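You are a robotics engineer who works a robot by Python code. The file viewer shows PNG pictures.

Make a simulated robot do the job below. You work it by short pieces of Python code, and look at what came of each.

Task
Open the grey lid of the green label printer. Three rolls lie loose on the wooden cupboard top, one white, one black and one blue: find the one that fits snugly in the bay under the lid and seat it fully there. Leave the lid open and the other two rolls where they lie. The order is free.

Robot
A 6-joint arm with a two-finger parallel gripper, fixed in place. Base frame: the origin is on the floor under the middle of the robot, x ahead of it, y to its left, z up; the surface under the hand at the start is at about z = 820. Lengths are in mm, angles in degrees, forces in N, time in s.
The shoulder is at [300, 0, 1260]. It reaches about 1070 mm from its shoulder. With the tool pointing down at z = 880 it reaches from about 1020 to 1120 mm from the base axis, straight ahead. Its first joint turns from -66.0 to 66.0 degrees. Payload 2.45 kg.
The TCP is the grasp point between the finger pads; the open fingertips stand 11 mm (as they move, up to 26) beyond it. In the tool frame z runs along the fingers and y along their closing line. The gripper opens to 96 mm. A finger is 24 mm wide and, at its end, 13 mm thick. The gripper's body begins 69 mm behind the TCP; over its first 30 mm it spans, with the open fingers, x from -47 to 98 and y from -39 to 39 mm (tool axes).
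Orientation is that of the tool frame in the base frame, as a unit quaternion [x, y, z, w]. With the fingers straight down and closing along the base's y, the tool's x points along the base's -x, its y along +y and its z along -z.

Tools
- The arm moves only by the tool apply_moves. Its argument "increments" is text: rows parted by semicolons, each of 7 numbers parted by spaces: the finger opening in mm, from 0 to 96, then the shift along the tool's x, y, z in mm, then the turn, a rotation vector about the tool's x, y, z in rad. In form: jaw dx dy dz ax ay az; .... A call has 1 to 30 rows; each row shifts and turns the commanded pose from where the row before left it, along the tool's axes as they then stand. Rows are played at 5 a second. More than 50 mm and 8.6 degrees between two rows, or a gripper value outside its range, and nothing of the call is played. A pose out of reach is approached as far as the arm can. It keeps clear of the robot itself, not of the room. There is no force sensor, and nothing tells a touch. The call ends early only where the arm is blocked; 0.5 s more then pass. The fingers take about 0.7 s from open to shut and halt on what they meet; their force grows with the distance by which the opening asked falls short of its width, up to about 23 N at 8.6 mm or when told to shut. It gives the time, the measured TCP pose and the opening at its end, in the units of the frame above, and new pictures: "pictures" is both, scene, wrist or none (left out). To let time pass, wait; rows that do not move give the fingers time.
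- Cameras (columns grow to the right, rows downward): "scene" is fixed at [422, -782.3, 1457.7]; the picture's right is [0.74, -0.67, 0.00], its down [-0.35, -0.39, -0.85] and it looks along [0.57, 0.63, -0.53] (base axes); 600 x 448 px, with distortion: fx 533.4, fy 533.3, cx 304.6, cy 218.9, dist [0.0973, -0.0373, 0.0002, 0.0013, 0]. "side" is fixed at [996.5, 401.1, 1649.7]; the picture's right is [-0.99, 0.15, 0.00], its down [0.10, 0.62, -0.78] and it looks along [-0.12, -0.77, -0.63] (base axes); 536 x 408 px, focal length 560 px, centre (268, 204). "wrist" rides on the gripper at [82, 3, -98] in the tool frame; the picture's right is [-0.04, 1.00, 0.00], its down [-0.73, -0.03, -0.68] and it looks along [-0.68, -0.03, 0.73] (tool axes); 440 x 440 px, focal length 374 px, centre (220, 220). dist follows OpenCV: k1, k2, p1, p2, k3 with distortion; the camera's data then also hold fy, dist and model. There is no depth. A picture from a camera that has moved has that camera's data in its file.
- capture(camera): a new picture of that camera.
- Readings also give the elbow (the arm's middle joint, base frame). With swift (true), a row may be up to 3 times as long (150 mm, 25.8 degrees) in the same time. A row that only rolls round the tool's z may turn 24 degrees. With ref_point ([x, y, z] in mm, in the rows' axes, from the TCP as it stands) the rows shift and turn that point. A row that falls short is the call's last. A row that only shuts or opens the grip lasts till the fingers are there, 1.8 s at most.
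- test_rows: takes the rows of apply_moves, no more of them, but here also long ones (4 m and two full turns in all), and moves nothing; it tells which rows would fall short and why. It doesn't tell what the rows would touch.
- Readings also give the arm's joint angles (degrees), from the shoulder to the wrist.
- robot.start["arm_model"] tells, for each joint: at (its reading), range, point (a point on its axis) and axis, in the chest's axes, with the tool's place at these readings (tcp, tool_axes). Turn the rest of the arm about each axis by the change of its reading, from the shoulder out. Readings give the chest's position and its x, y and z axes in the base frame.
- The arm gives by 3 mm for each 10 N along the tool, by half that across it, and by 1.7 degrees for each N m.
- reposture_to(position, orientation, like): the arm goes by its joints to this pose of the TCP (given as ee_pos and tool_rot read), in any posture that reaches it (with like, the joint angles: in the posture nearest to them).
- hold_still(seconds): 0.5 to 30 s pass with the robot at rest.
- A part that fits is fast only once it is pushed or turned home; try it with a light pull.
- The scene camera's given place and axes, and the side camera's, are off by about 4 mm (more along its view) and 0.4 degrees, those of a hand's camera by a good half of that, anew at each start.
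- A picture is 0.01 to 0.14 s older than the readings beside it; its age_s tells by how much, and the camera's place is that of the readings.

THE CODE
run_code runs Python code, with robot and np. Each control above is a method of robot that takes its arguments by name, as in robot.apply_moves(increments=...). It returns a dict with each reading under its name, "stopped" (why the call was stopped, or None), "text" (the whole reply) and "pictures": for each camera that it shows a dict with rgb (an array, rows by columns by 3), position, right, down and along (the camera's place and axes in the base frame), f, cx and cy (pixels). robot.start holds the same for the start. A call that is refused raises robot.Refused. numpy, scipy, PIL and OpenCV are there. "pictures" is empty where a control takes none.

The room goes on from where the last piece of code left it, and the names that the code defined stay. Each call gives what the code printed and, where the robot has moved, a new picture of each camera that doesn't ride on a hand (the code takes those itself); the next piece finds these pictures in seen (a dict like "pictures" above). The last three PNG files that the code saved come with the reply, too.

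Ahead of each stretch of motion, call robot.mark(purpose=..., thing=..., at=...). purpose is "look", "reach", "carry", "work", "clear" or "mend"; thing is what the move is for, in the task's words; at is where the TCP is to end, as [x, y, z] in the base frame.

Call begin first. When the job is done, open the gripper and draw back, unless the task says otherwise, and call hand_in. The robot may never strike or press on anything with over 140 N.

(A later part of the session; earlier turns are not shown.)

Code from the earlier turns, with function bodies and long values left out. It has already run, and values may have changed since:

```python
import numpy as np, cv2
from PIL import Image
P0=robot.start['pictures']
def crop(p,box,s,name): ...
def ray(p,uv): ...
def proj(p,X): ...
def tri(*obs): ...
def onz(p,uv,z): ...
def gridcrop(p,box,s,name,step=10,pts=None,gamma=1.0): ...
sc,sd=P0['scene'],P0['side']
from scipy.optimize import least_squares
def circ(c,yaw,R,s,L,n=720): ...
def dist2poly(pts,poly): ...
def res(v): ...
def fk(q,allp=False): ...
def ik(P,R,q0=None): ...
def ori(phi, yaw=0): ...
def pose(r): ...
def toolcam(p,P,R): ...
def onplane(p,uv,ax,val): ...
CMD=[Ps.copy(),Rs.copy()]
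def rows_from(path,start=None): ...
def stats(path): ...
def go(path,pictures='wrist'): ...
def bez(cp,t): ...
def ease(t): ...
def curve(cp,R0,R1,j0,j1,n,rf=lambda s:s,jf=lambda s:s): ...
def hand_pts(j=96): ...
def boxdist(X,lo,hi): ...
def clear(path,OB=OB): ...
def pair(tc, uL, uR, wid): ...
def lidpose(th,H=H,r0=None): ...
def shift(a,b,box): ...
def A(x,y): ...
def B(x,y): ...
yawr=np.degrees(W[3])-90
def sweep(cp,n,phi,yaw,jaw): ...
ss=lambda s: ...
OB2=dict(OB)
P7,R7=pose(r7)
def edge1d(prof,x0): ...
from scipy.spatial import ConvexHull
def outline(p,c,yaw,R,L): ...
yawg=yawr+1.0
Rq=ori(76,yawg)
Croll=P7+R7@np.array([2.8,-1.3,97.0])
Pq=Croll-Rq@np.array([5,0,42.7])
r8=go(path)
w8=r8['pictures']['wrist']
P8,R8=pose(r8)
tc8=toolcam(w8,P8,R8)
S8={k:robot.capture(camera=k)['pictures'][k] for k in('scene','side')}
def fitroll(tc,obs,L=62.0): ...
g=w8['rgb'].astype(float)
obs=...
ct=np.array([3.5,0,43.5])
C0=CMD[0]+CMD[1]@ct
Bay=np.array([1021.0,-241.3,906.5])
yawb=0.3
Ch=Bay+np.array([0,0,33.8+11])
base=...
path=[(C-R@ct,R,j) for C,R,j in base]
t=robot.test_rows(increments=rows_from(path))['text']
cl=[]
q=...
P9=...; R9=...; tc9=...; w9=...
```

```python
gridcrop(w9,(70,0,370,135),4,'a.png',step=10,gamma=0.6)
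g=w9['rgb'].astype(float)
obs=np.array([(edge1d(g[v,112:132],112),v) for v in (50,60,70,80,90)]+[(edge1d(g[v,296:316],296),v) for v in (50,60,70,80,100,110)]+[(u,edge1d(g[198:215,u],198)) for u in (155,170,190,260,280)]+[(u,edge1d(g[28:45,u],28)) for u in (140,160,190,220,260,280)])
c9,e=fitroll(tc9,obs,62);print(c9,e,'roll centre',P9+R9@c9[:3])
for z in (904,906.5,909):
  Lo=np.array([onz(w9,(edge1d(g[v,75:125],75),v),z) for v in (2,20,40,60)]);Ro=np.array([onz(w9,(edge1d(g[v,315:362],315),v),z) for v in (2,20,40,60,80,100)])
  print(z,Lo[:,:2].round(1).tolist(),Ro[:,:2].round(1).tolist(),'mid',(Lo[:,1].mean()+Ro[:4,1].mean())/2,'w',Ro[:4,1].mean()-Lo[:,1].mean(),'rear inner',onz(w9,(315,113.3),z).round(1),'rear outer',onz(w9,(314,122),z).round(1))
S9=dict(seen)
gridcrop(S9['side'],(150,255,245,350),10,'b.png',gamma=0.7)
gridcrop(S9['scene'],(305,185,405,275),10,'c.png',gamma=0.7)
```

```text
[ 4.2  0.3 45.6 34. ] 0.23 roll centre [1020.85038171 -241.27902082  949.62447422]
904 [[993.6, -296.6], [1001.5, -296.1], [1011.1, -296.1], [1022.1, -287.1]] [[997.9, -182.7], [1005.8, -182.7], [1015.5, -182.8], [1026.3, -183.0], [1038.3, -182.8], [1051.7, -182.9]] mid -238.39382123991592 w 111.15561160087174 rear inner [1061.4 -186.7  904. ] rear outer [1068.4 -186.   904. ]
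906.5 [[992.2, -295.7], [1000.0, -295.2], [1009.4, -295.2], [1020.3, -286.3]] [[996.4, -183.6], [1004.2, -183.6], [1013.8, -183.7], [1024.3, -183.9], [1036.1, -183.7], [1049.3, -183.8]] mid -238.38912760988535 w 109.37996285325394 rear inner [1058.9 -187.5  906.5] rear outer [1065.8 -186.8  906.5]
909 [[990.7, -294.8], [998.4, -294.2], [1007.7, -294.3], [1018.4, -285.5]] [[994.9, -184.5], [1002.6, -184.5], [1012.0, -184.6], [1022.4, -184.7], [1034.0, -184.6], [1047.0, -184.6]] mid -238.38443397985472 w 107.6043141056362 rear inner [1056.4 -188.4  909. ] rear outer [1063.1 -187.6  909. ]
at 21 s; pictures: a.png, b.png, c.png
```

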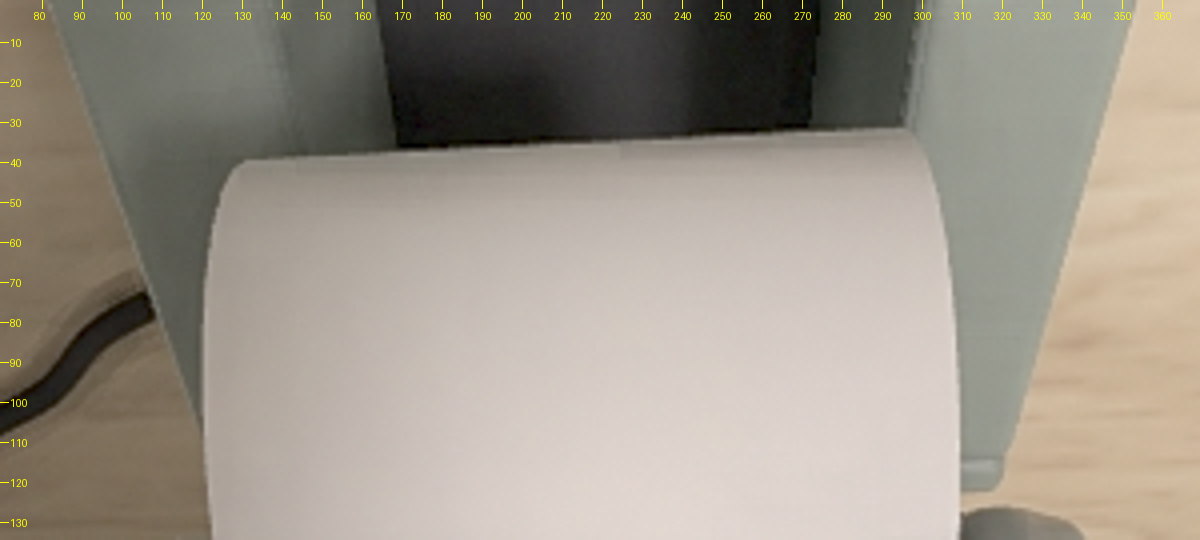

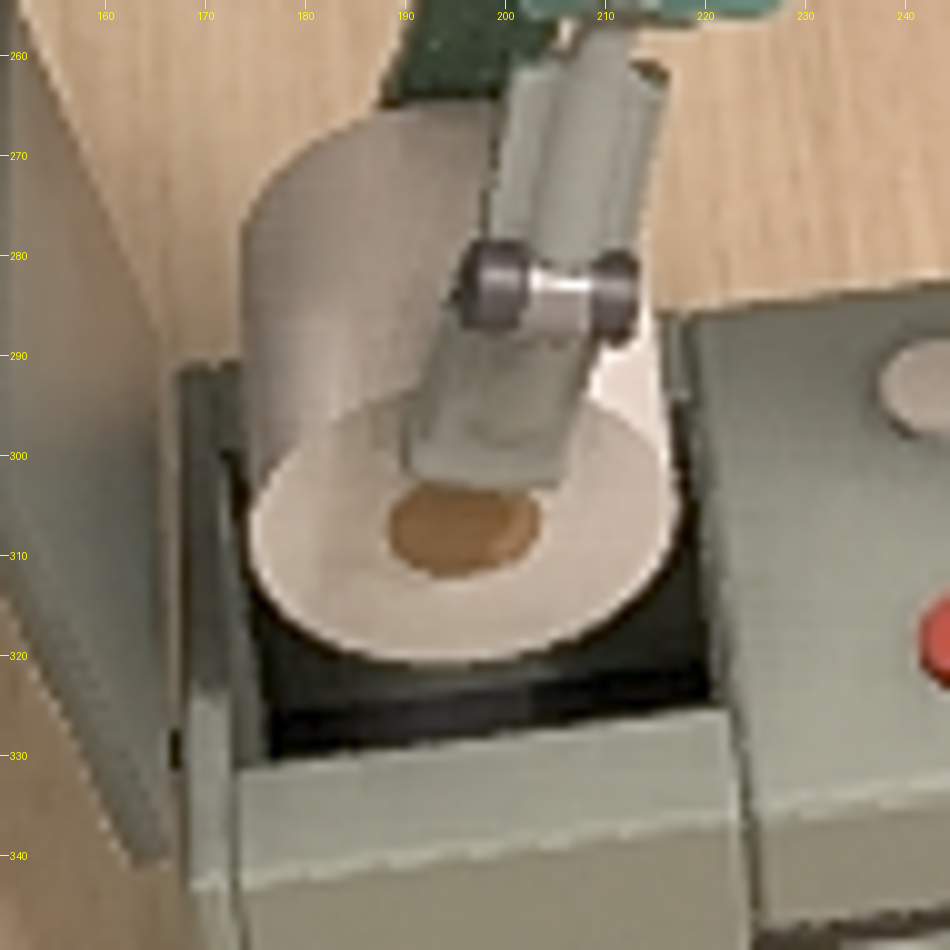

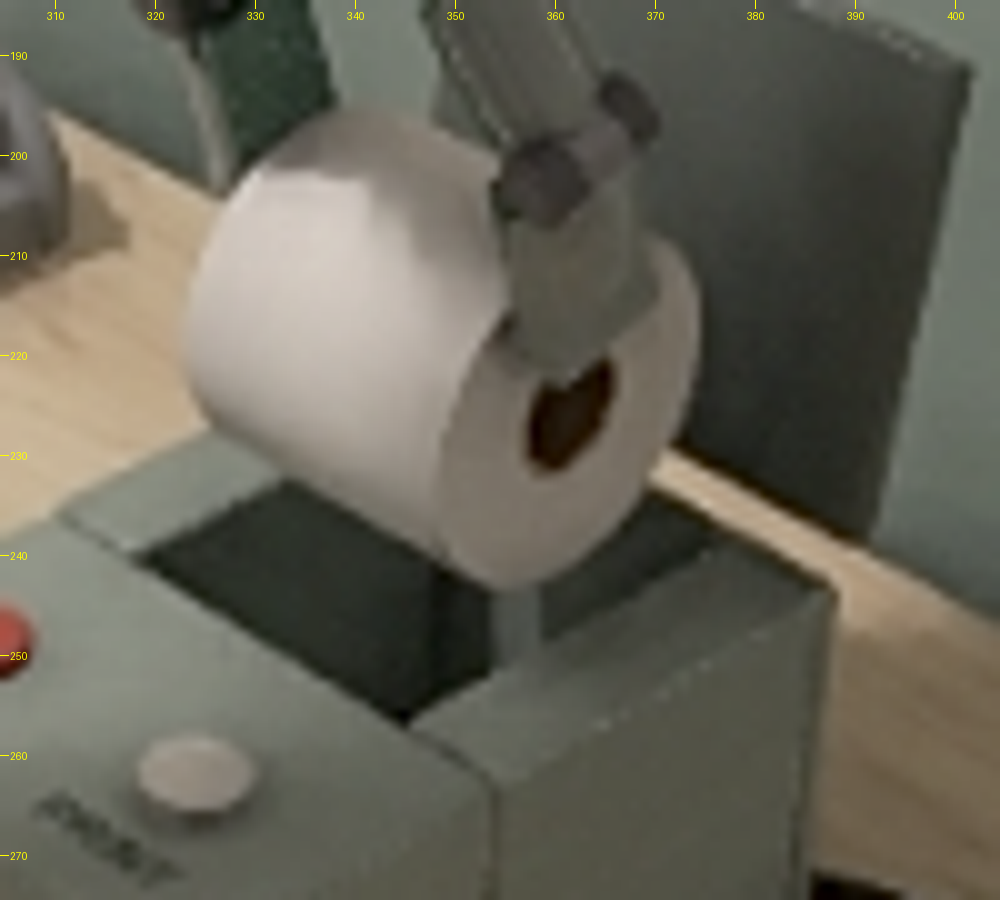

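```python
print('inner rim',pair(w9,(137.5,5),(298.5,3),69),'floor',pair(w9,(164,5),(274,3),69),pair(w9,(169,35),(272,30),69))
def A(x,y):return (305+x/10-.5,185+y/10-.5)
def B(x,y):return (150+x/10-.5,255+y/10-.5)
sc_near=[A(*q) for q in [(440,490),(455,410),(450,555),(505,590),(560,570),(640,495),(685,410),(702,320),(690,265)]]
sc_far=[A(*q) for q in [(186,335),(205,255),(250,170),(310,120),(200,410)]]
sd_near=[B(*q) for q in [(249,535),(275,470),(350,412),(280,610),(360,650),(450,662),(560,635),(640,580),(680,505),(650,440)]]
sd_far=[B(*q) for q in [(242,235),(290,160),(370,112),(450,99)]]
r=least_squares(res,[1020,-236,957,np.radians(90),33.6,62]);print(r.x.round(1),np.degrees(r.x[3]),np.abs(r.fun).mean(),'bay centre in this frame 1019.5,-235.4,912.5')
```

```text
inner rim (array([ 998.1, -240. ,  901.4]), array([ 0.1,  2. , -0.1, -2. ])) floor (array([1042. , -240.1,  827.7]), array([ 0. ,  1.1, -0. , -1. ])) (array([1060.6, -239.7,  828.8]), array([-0. , -0.7,  0. ,  0.7]))
[1018.8 -237.4  959.7    1.6   33.9   61.4] 90.26453928296684 0.26506163327742943 bay centre in this frame 1019.5,-235.4,912.5
at 21 s; pictures: none, as the robot has not moved
```

```python
Cc=CMD[0]+CMD[1]@ct
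steps=[(1.2,-4,73),(1.7,-13,74),(1.7,-25,75.5),(1.7,-38,77),(1.7,-50,78.5),(1.7,-58,79.6),(1.7,-63,80)]
path=[(Cc+np.array([0,dy,dz])-ori(ph,yawb)@ct,ori(ph,yawb),50) for dy,dz,ph in steps]
t=robot.test_rows(increments=rows_from(path))['text'];print(t)
if t.startswith('every row'):
    r10=go(path)
    w10=r10['pictures']['wrist'];P10,R10=pose(r10);tc10=toolcam(w10,P10,R10);print(tc10['position'])
    gridcrop(w10,(0,0,440,440),2,'a.png',step=20,gamma=0.8)
    S10={k:robot.capture(camera=k)['pictures'][k] for k in('scene','side')}
    gridcrop(S10['side'],(150,265,245,360),10,'b.png',gamma=0.7)
    gridcrop(S10['scene'],(305,195,405,285),10,'c.png',gamma=0.7)
```

```text
every row is in reach
time: 23.0
ee_pos: [1016.1, -240.3, 933.0]
tool_rot: [-0.004, 0.996, -0.001, 0.089]
gripper_width: 62.1
joint angles: [19.4, 47.4, 0.0, 73.1, 3.4, -110.7, -18.5]
elbow: [634.3, -116.6, 989.8]
joints allow a turn about the tool's z of: [190.0, -150.0]
chest position: [302.4, 0.7, 1259.7]
chest axes: [[1.0, 0.0, -0.0021], [0.0, 1.0, 0.0003], [0.0021, -0.0003, 1.0]]
err [-0.8 -0.7  1.3] [-0.15 -0.21  0.15] stopped None
[ 79.89604322   4.52657322 -97.21724339]
at 23 s; pictures: scene, side, a.png, b.png, c.png
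```

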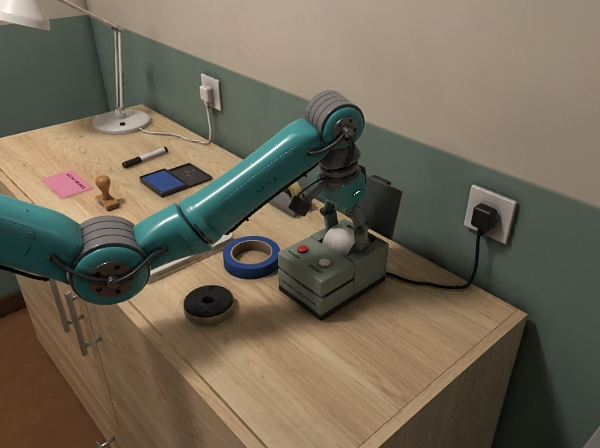

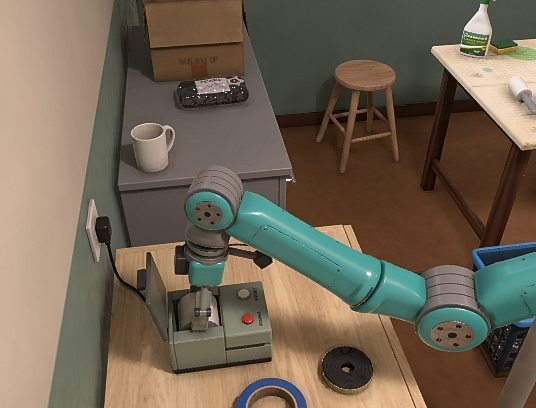

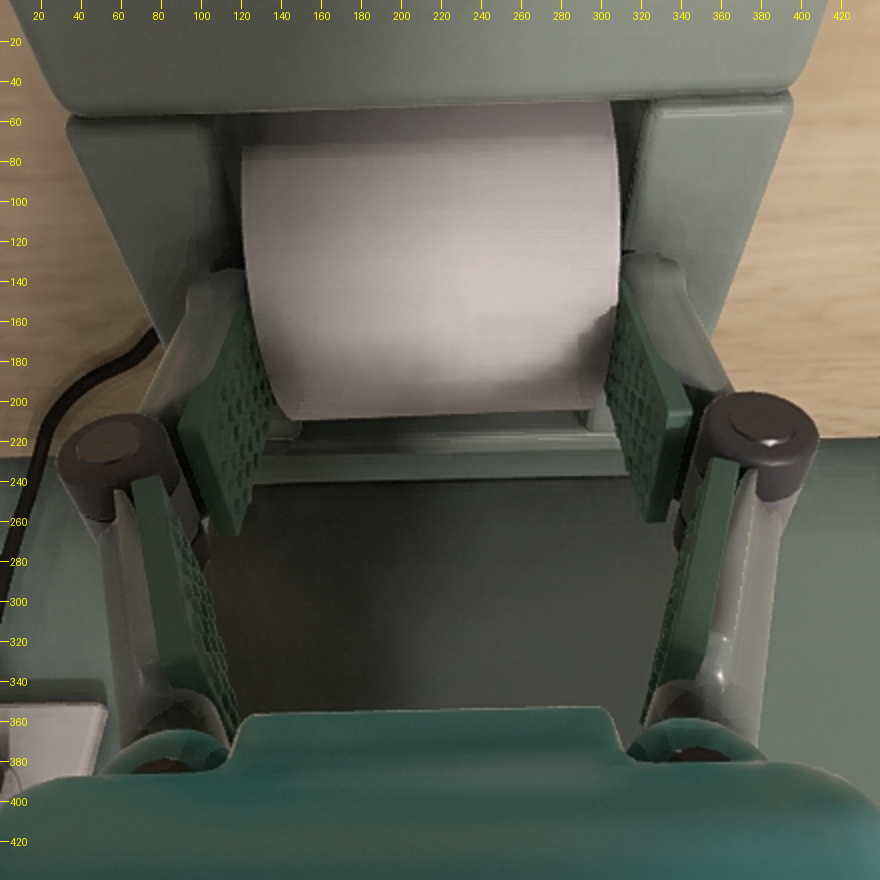

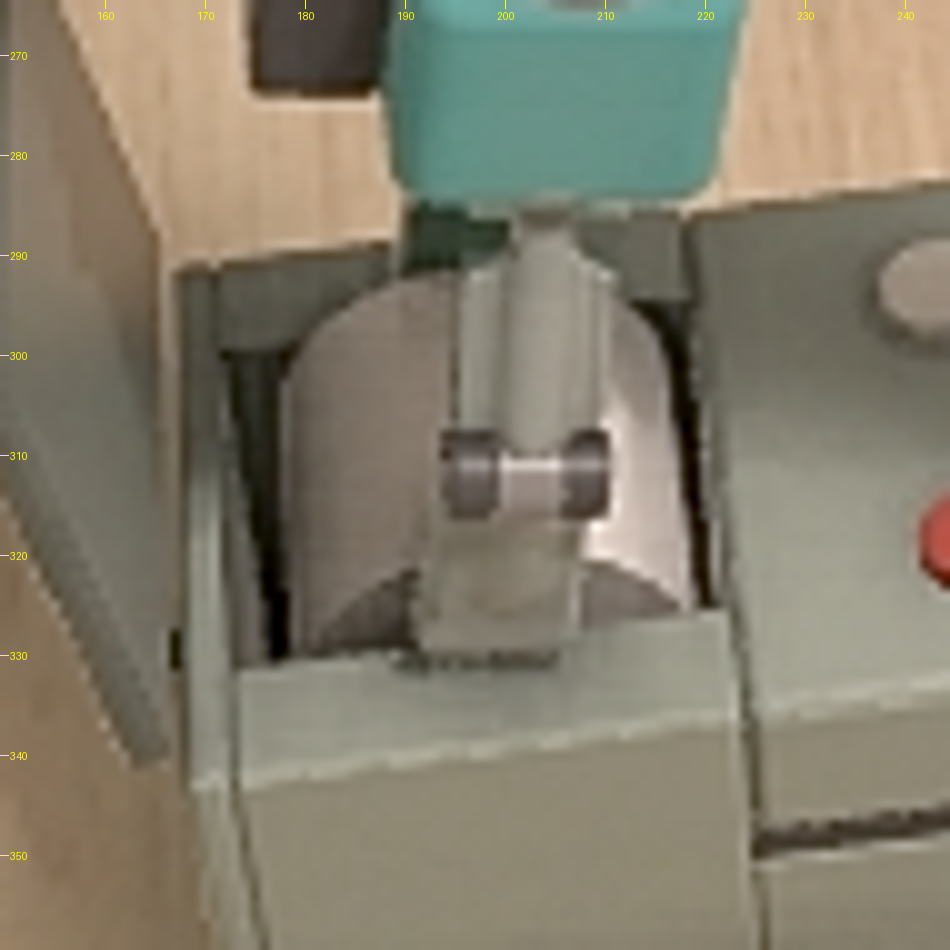

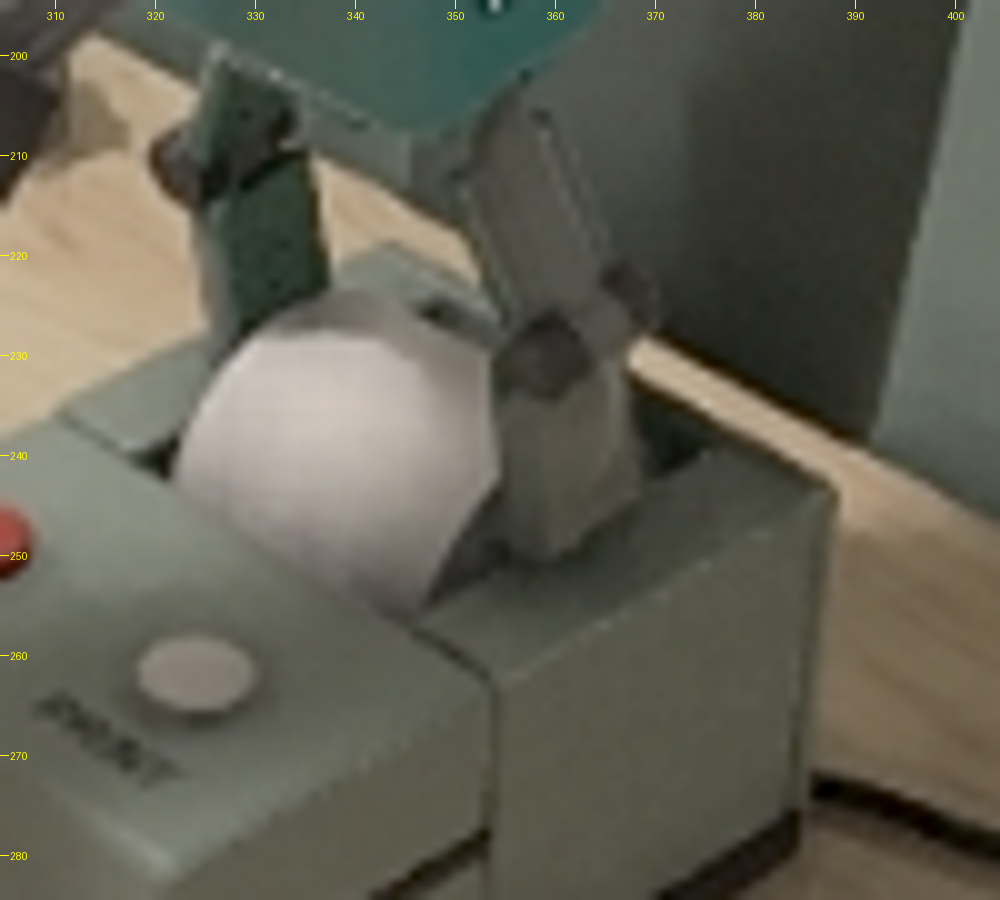

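```python
robot.mark(purpose='clear',thing='white roll',at=[float(v) for v in CMD[0].round(0)])
r11=go([(CMD[0],CMD[1],64),(CMD[0],CMD[1],76)])
w11=robot.capture(camera='wrist')['pictures']['wrist'];P11,R11=pose(r11);tc11=toolcam(w11,P11,R11)
gridcrop(w11,(0,0,440,440),2,'a.png',step=20,gamma=0.7)
S11={k:robot.capture(camera=k)['pictures'][k] for k in('scene','side')}
gridcrop(S11['side'],(150,265,245,360),10,'b.png',gamma=0.7)
gridcrop(S11['scene'],(305,195,405,285),10,'c.png',gamma=0.7)
```

```text
time: 23.9
ee_pos: [1015.8, -240.5, 932.6]
tool_rot: [-0.004, 0.996, 0.001, 0.085]
gripper_width: 75.7
joint angles: [19.5, 47.6, 0.0, 72.7, 3.6, -110.9, -18.5]
elbow: [636.9, -119.8, 992.0]
joints allow a turn about the tool's z of: [190.0, -150.0]
chest position: [302.4, 0.7, 1259.7]
chest axes: [[1.0, 0.0, -0.002], [0.0, 1.0, 0.0003], [0.002, -0.0003, 1.0]]
err [-1.1 -0.9  0.9] [0.07 0.24 0.17] stopped None
at 24 s; pictures: scene, side, a.png, b.png, c.png
```

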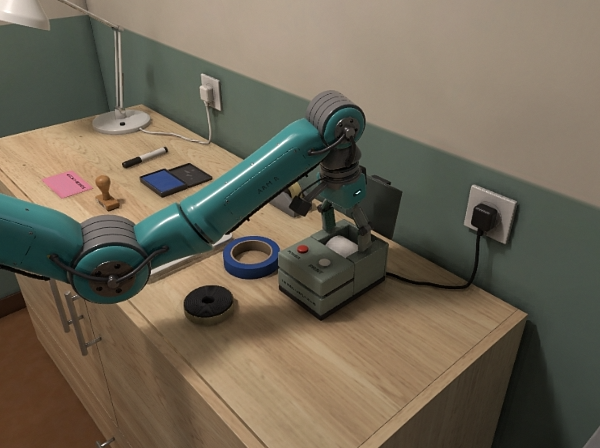

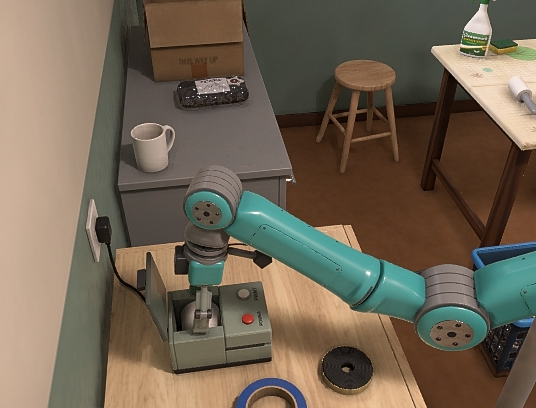

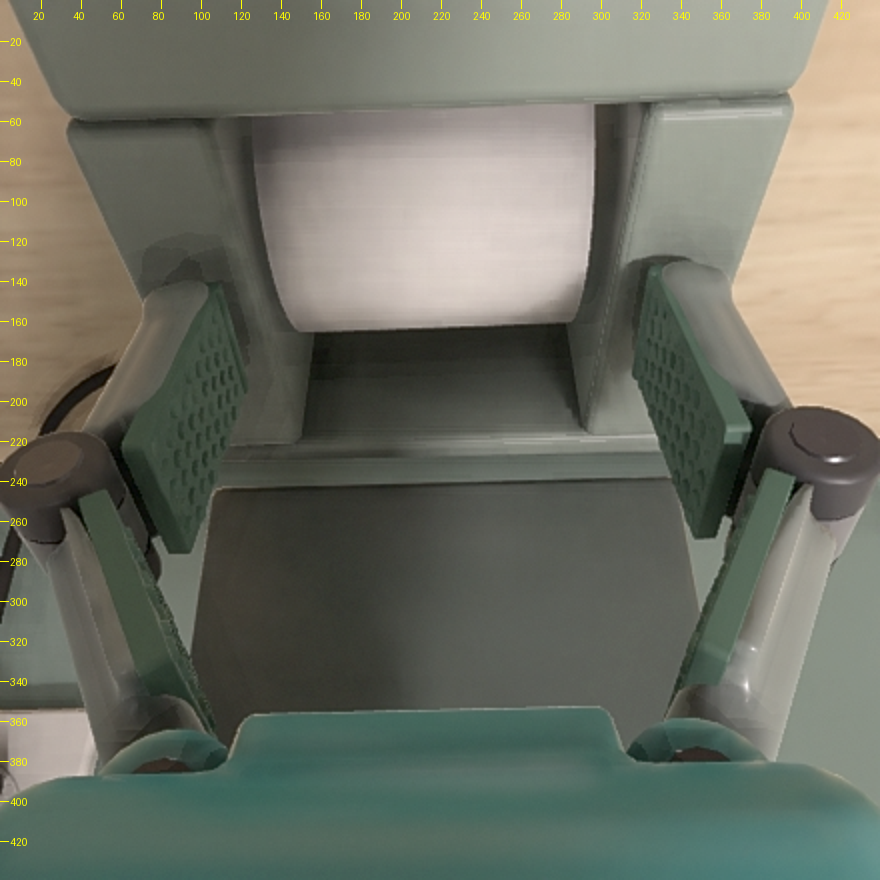

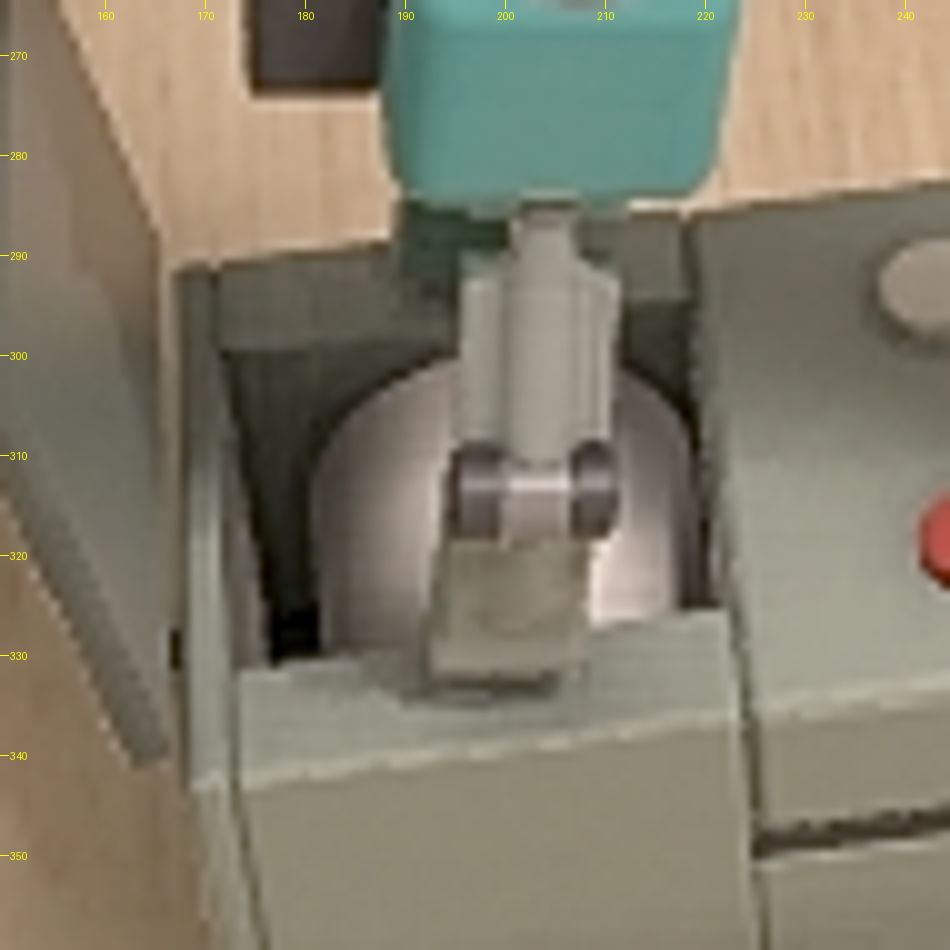

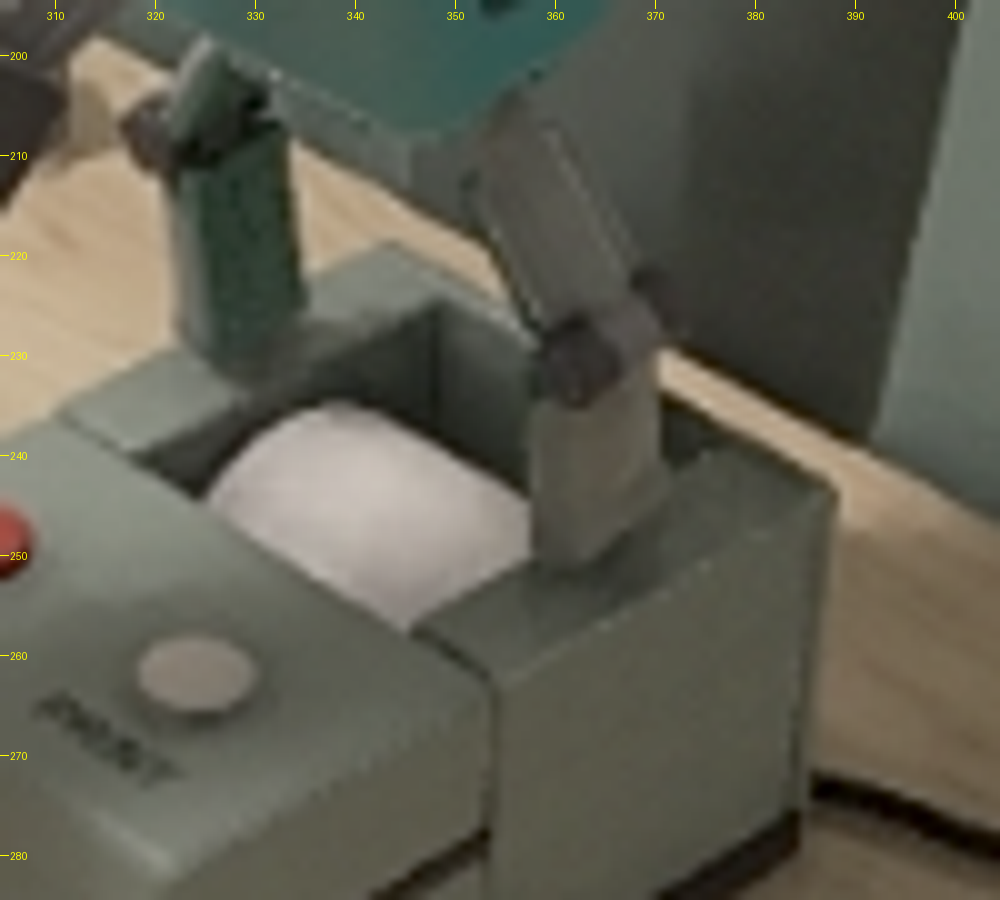

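```python
g=w11['rgb'].astype(float)
obs=np.array([(edge1d(g[v,120:150],120),v) for v in (70,85,100,115,130,145,155)]+[(edge1d(g[v,282:303],282),v) for v in (60,75,90,105,120,135,148)]+[(u,edge1d(g[155:172,u],155)) for u in (160,180,200,220,240,260,278)])
s=least_squares(lambda v:dist2poly(obs,outline(w11,v[:3],v[3],33.8,62)),[1016,-240,865,np.pi/2],x_scale=[1,1,1,.02])
print('wrist: centre',s.x[:3].round(1),np.degrees(s.x[3]).round(1),np.abs(s.fun).mean().round(2),'bottom',s.x[2]-33.8)
print('rim front',pair(w11,(33,62),(396,48),113),'rear inner',pair(w11,(150,219),(292,214),69))
def A(x,y):return (305+x/10-.5,195+y/10-.5)
def B(x,y):return (150+x/10-.5,265+y/10-.5)
oa=np.array([A(*q) for q in [(210,492),(250,440),(300,408),(350,402),(420,435),(520,490)]]);ob=np.array([B(*q) for q in [(320,640),(311,520),(330,440),(380,388),(450,358),(630,368),(675,410)]])
s2=least_squares(lambda v:np.r_[dist2poly(oa,outline(sc,v,np.pi/2,33.8,62)),dist2poly(ob,outline(sd,v,np.pi/2,33.8,62))],[1015,-236,873])
print('fixed: centre',s2.x.round(1),np.abs(s2.fun).mean().round(2),'bottom',s2.x[2]-33.8,'top below rim',912.5-s2.x[2]-33.8)
```

```text
wrist: centre [1016.6 -242.2  865.9] 90.8 0.08 bottom 832.1257052211089
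rim front (array([ 980.3, -241.1,  904.4]), array([-0. , -1.1,  0. ,  1.1])) rear inner (array([1062.3, -241. ,  904.1]), array([-0. , -0.8,  0. ,  0.8]))
fixed: centre [1015.1 -236.5  874.6] 0.24 bottom 840.8298922780027 top below rim 4.070107721997331
at 24 s; pictures: none, as the robot has not moved
```

```python
Pe=np.array([945.,-240,1035])
path=sweep([CMD[0],CMD[0]+np.array([-12,0,55]),Pe],7,lambda s:80-18*s,lambda s:yawb,lambda s:76+20*min(1,1.6*s))
t=robot.test_rows(increments=rows_from(path))['text'];print(t,stats(path),clear(path,OB2))
if t.startswith('every row'):
    robot.mark(purpose='clear',thing='label printer',at=[float(v) for v in Pe])
    r12=go(path)
    w12=r12['pictures']['wrist'];gridcrop(w12,(0,0,440,440),2,'a.png',step=20,gamma=0.8)
    S12={k:robot.capture(camera=k)['pictures'][k] for k in('scene','side')}
    Image.fromarray(np.hstack([np.array(Image.fromarray(p['rgb']).crop((130,230,400,408)).resize((675,445),Image.BICUBIC)) for p in(P0['side'],S12['side'])])).save('b.png')
    gridcrop(S12['scene'],(265,160,425,330),6,'c.png',gamma=0.8)
    print('black',shift(P0['side'],S12['side'],(312,340,380,400)),'blue',shift(P0['side'],S12['side'],(228,375,312,408)),'printer',shift(P0['side'],S12['side'],(232,325,280,370)))
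```

```text
would fall short: row 7 (row 7: joint 5 at its end (1 is at the shoulder); short by 9.0 mm and 0.0 degrees; no clear posture reaches the last pose from here; it does with the tool turned by [-13.0, 0.0, -7.0] degrees about the base axes) [(12.7, 1.8), (18.3, 2.6), (21.7, 3.0), (22.8, 3.2), (21.7, 3.0), (18.3, 2.6), (12.7, 1.8)] {'printer': np.float64(5.1), 'disp': np.float64(191.9), 'blue': np.float64(88.2), 'black': np.float64(160.1), 'table': np.float64(79.1), 'wall': np.float64(134.3), 'lid': np.float64(33.6), 'roll': np.float64(158.7), 'plug': np.float64(118.4)}
at 24 s; pictures: scene, side
```

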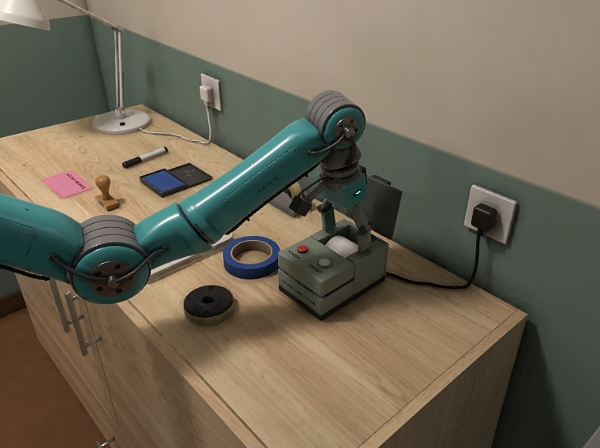

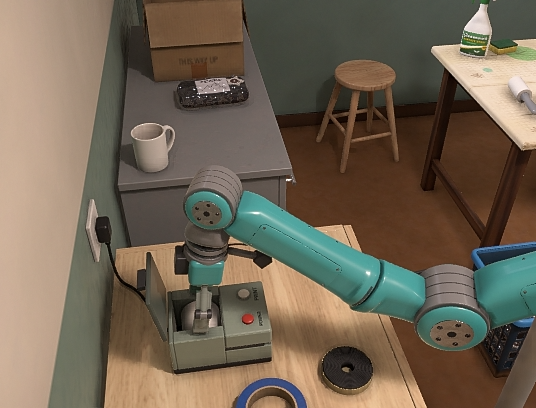

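```python
Pe=np.array([952.,-240,1032])
path=sweep([CMD[0],CMD[0]+np.array([-12,0,55]),Pe],7,lambda s:80-23*s,lambda s:yawb,lambda s:76+20*min(1,1.6*s))
t=robot.test_rows(increments=rows_from(path))['text'];print(t,stats(path),clear(path,OB2))
if t.startswith('every row'):
    robot.mark(purpose='clear',thing='label printer',at=[float(v) for v in Pe])
    r12=go(path)
    w12=r12['pictures']['wrist'];gridcrop(w12,(0,0,440,440),2,'a.png',step=20,gamma=0.8)
    S12={k:robot.capture(camera=k)['pictures'][k] for k in('scene','side')}
    Image.fromarray(np.hstack([np.array(Image.fromarray(p['rgb']).crop((130,230,400,408)).resize((675,445),Image.BICUBIC)) for p in(P0['side'],S12['side'])])).save('b.png')
    gridcrop(S12['scene'],(265,160,425,330),6,'c.png',gamma=0.8)
    print('black',shift(P0['side'],S12['side'],(312,340,380,400)),'blue',shift(P0['side'],S12['side'],(228,375,312,408)),'printer',shift(P0['side'],S12['side'],(232,325,280,370)))
```

```text
every row is in reach [(12.1, 2.3), (17.4, 3.3), (20.5, 3.9), (21.6, 4.1), (20.6, 3.9), (17.4, 3.3), (12.1, 2.3)] {'printer': np.float64(4.4), 'disp': np.float64(191.7), 'blue': np.float64(87.9), 'black': np.float64(158.6), 'table': np.float64(78.4), 'wall': np.float64(134.7), 'lid': np.float64(33.8), 'roll': np.float64(158.9), 'plug': np.float64(118.7)}
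time: 25.8
ee_pos: [951.0, -239.5, 1031.5]
tool_rot: [-0.003, 0.959, 0.0, 0.283]
gripper_width: 95.1
joint angles: [24.4, 37.8, 0.0, 104.4, 14.0, -111.0, -16.0]
elbow: [580.6, -125.5, 934.8]
joints allow a turn about the tool's z of: [180.0, -150.0]
chest position: [302.3, 0.8, 1259.7]
chest axes: [[1.0, 0.0, -0.0019], [0.0, 1.0, 0.0003], [0.0019, -0.0003, 1.0]]
err [-1.   0.5 -0.5] [-0.1   0.12  0.03] stopped None
black (0.953, array([ 0.  , -0.06], dtype=float32)) blue (1.0, array([0.  , 0.02], dtype=float32)) printer (0.998, array([-0.13,  0.05], dtype=float32))
at 26 s; pictures: scene, side, a.png, b.png, c.png
```

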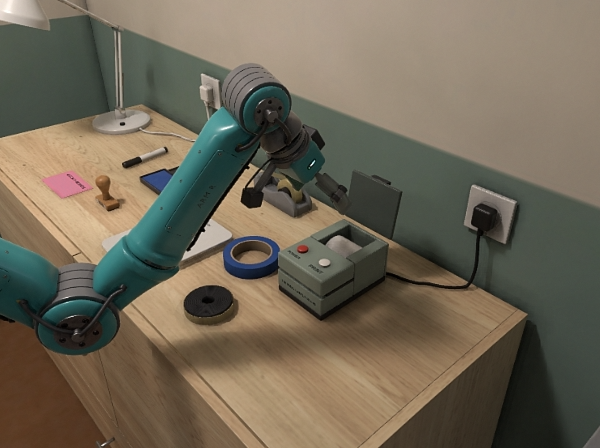

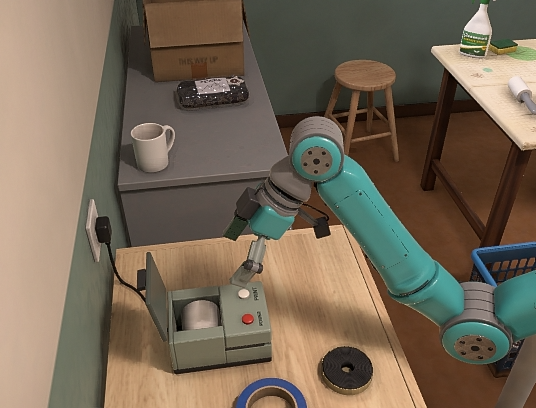

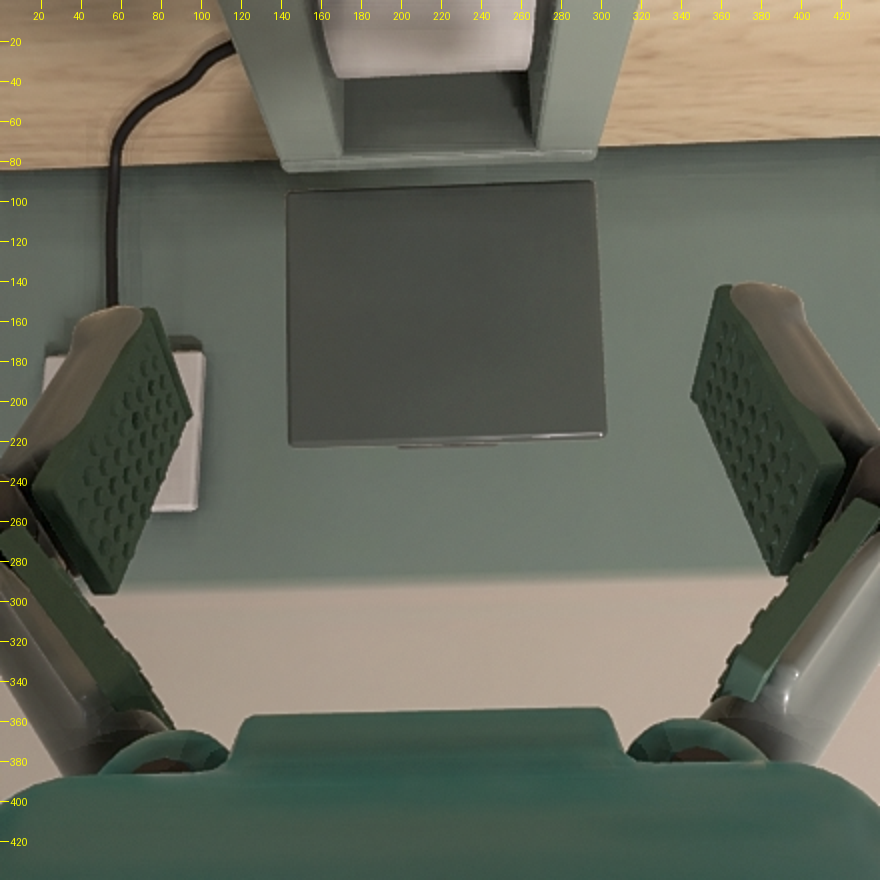

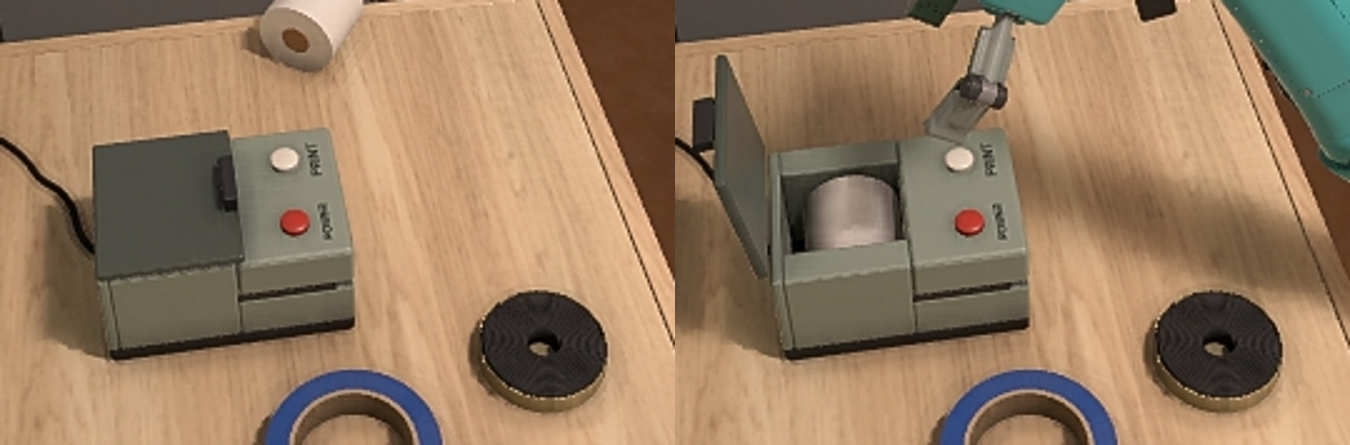

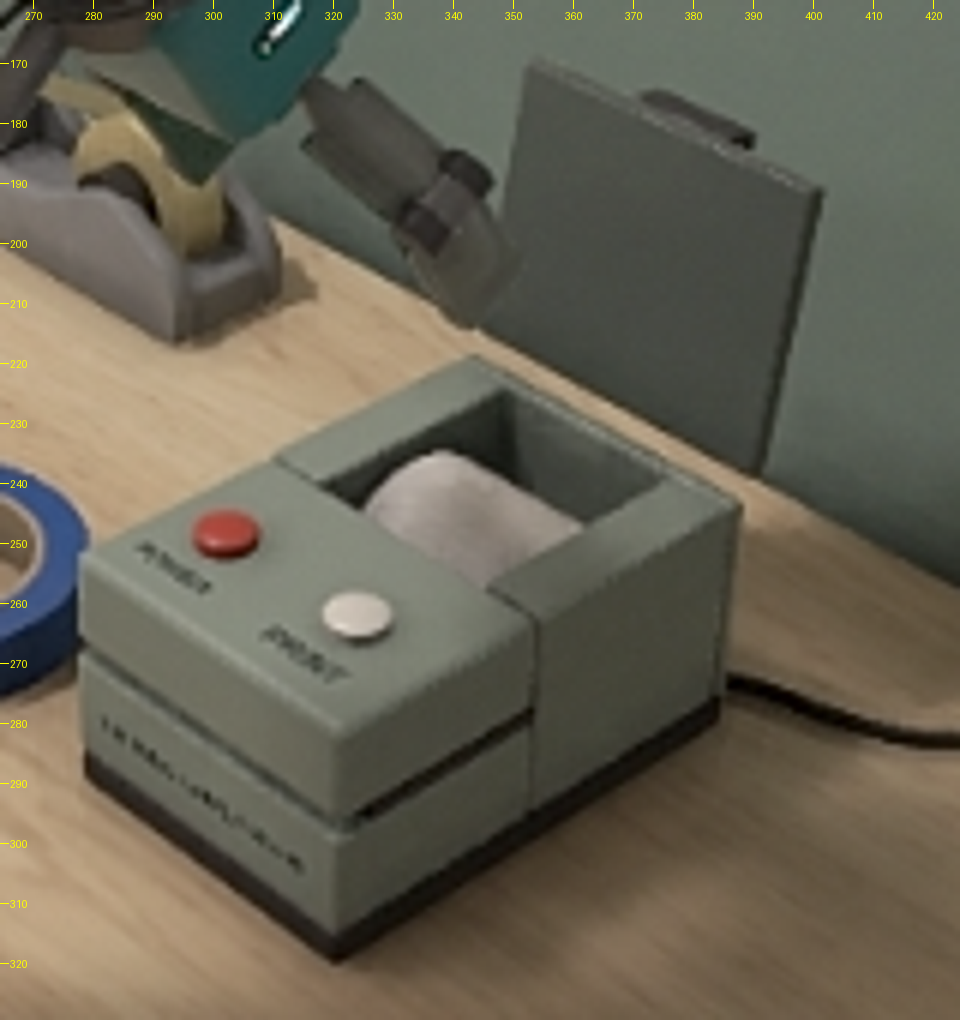

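Request:
hand_in()

```text
Handed in.
```

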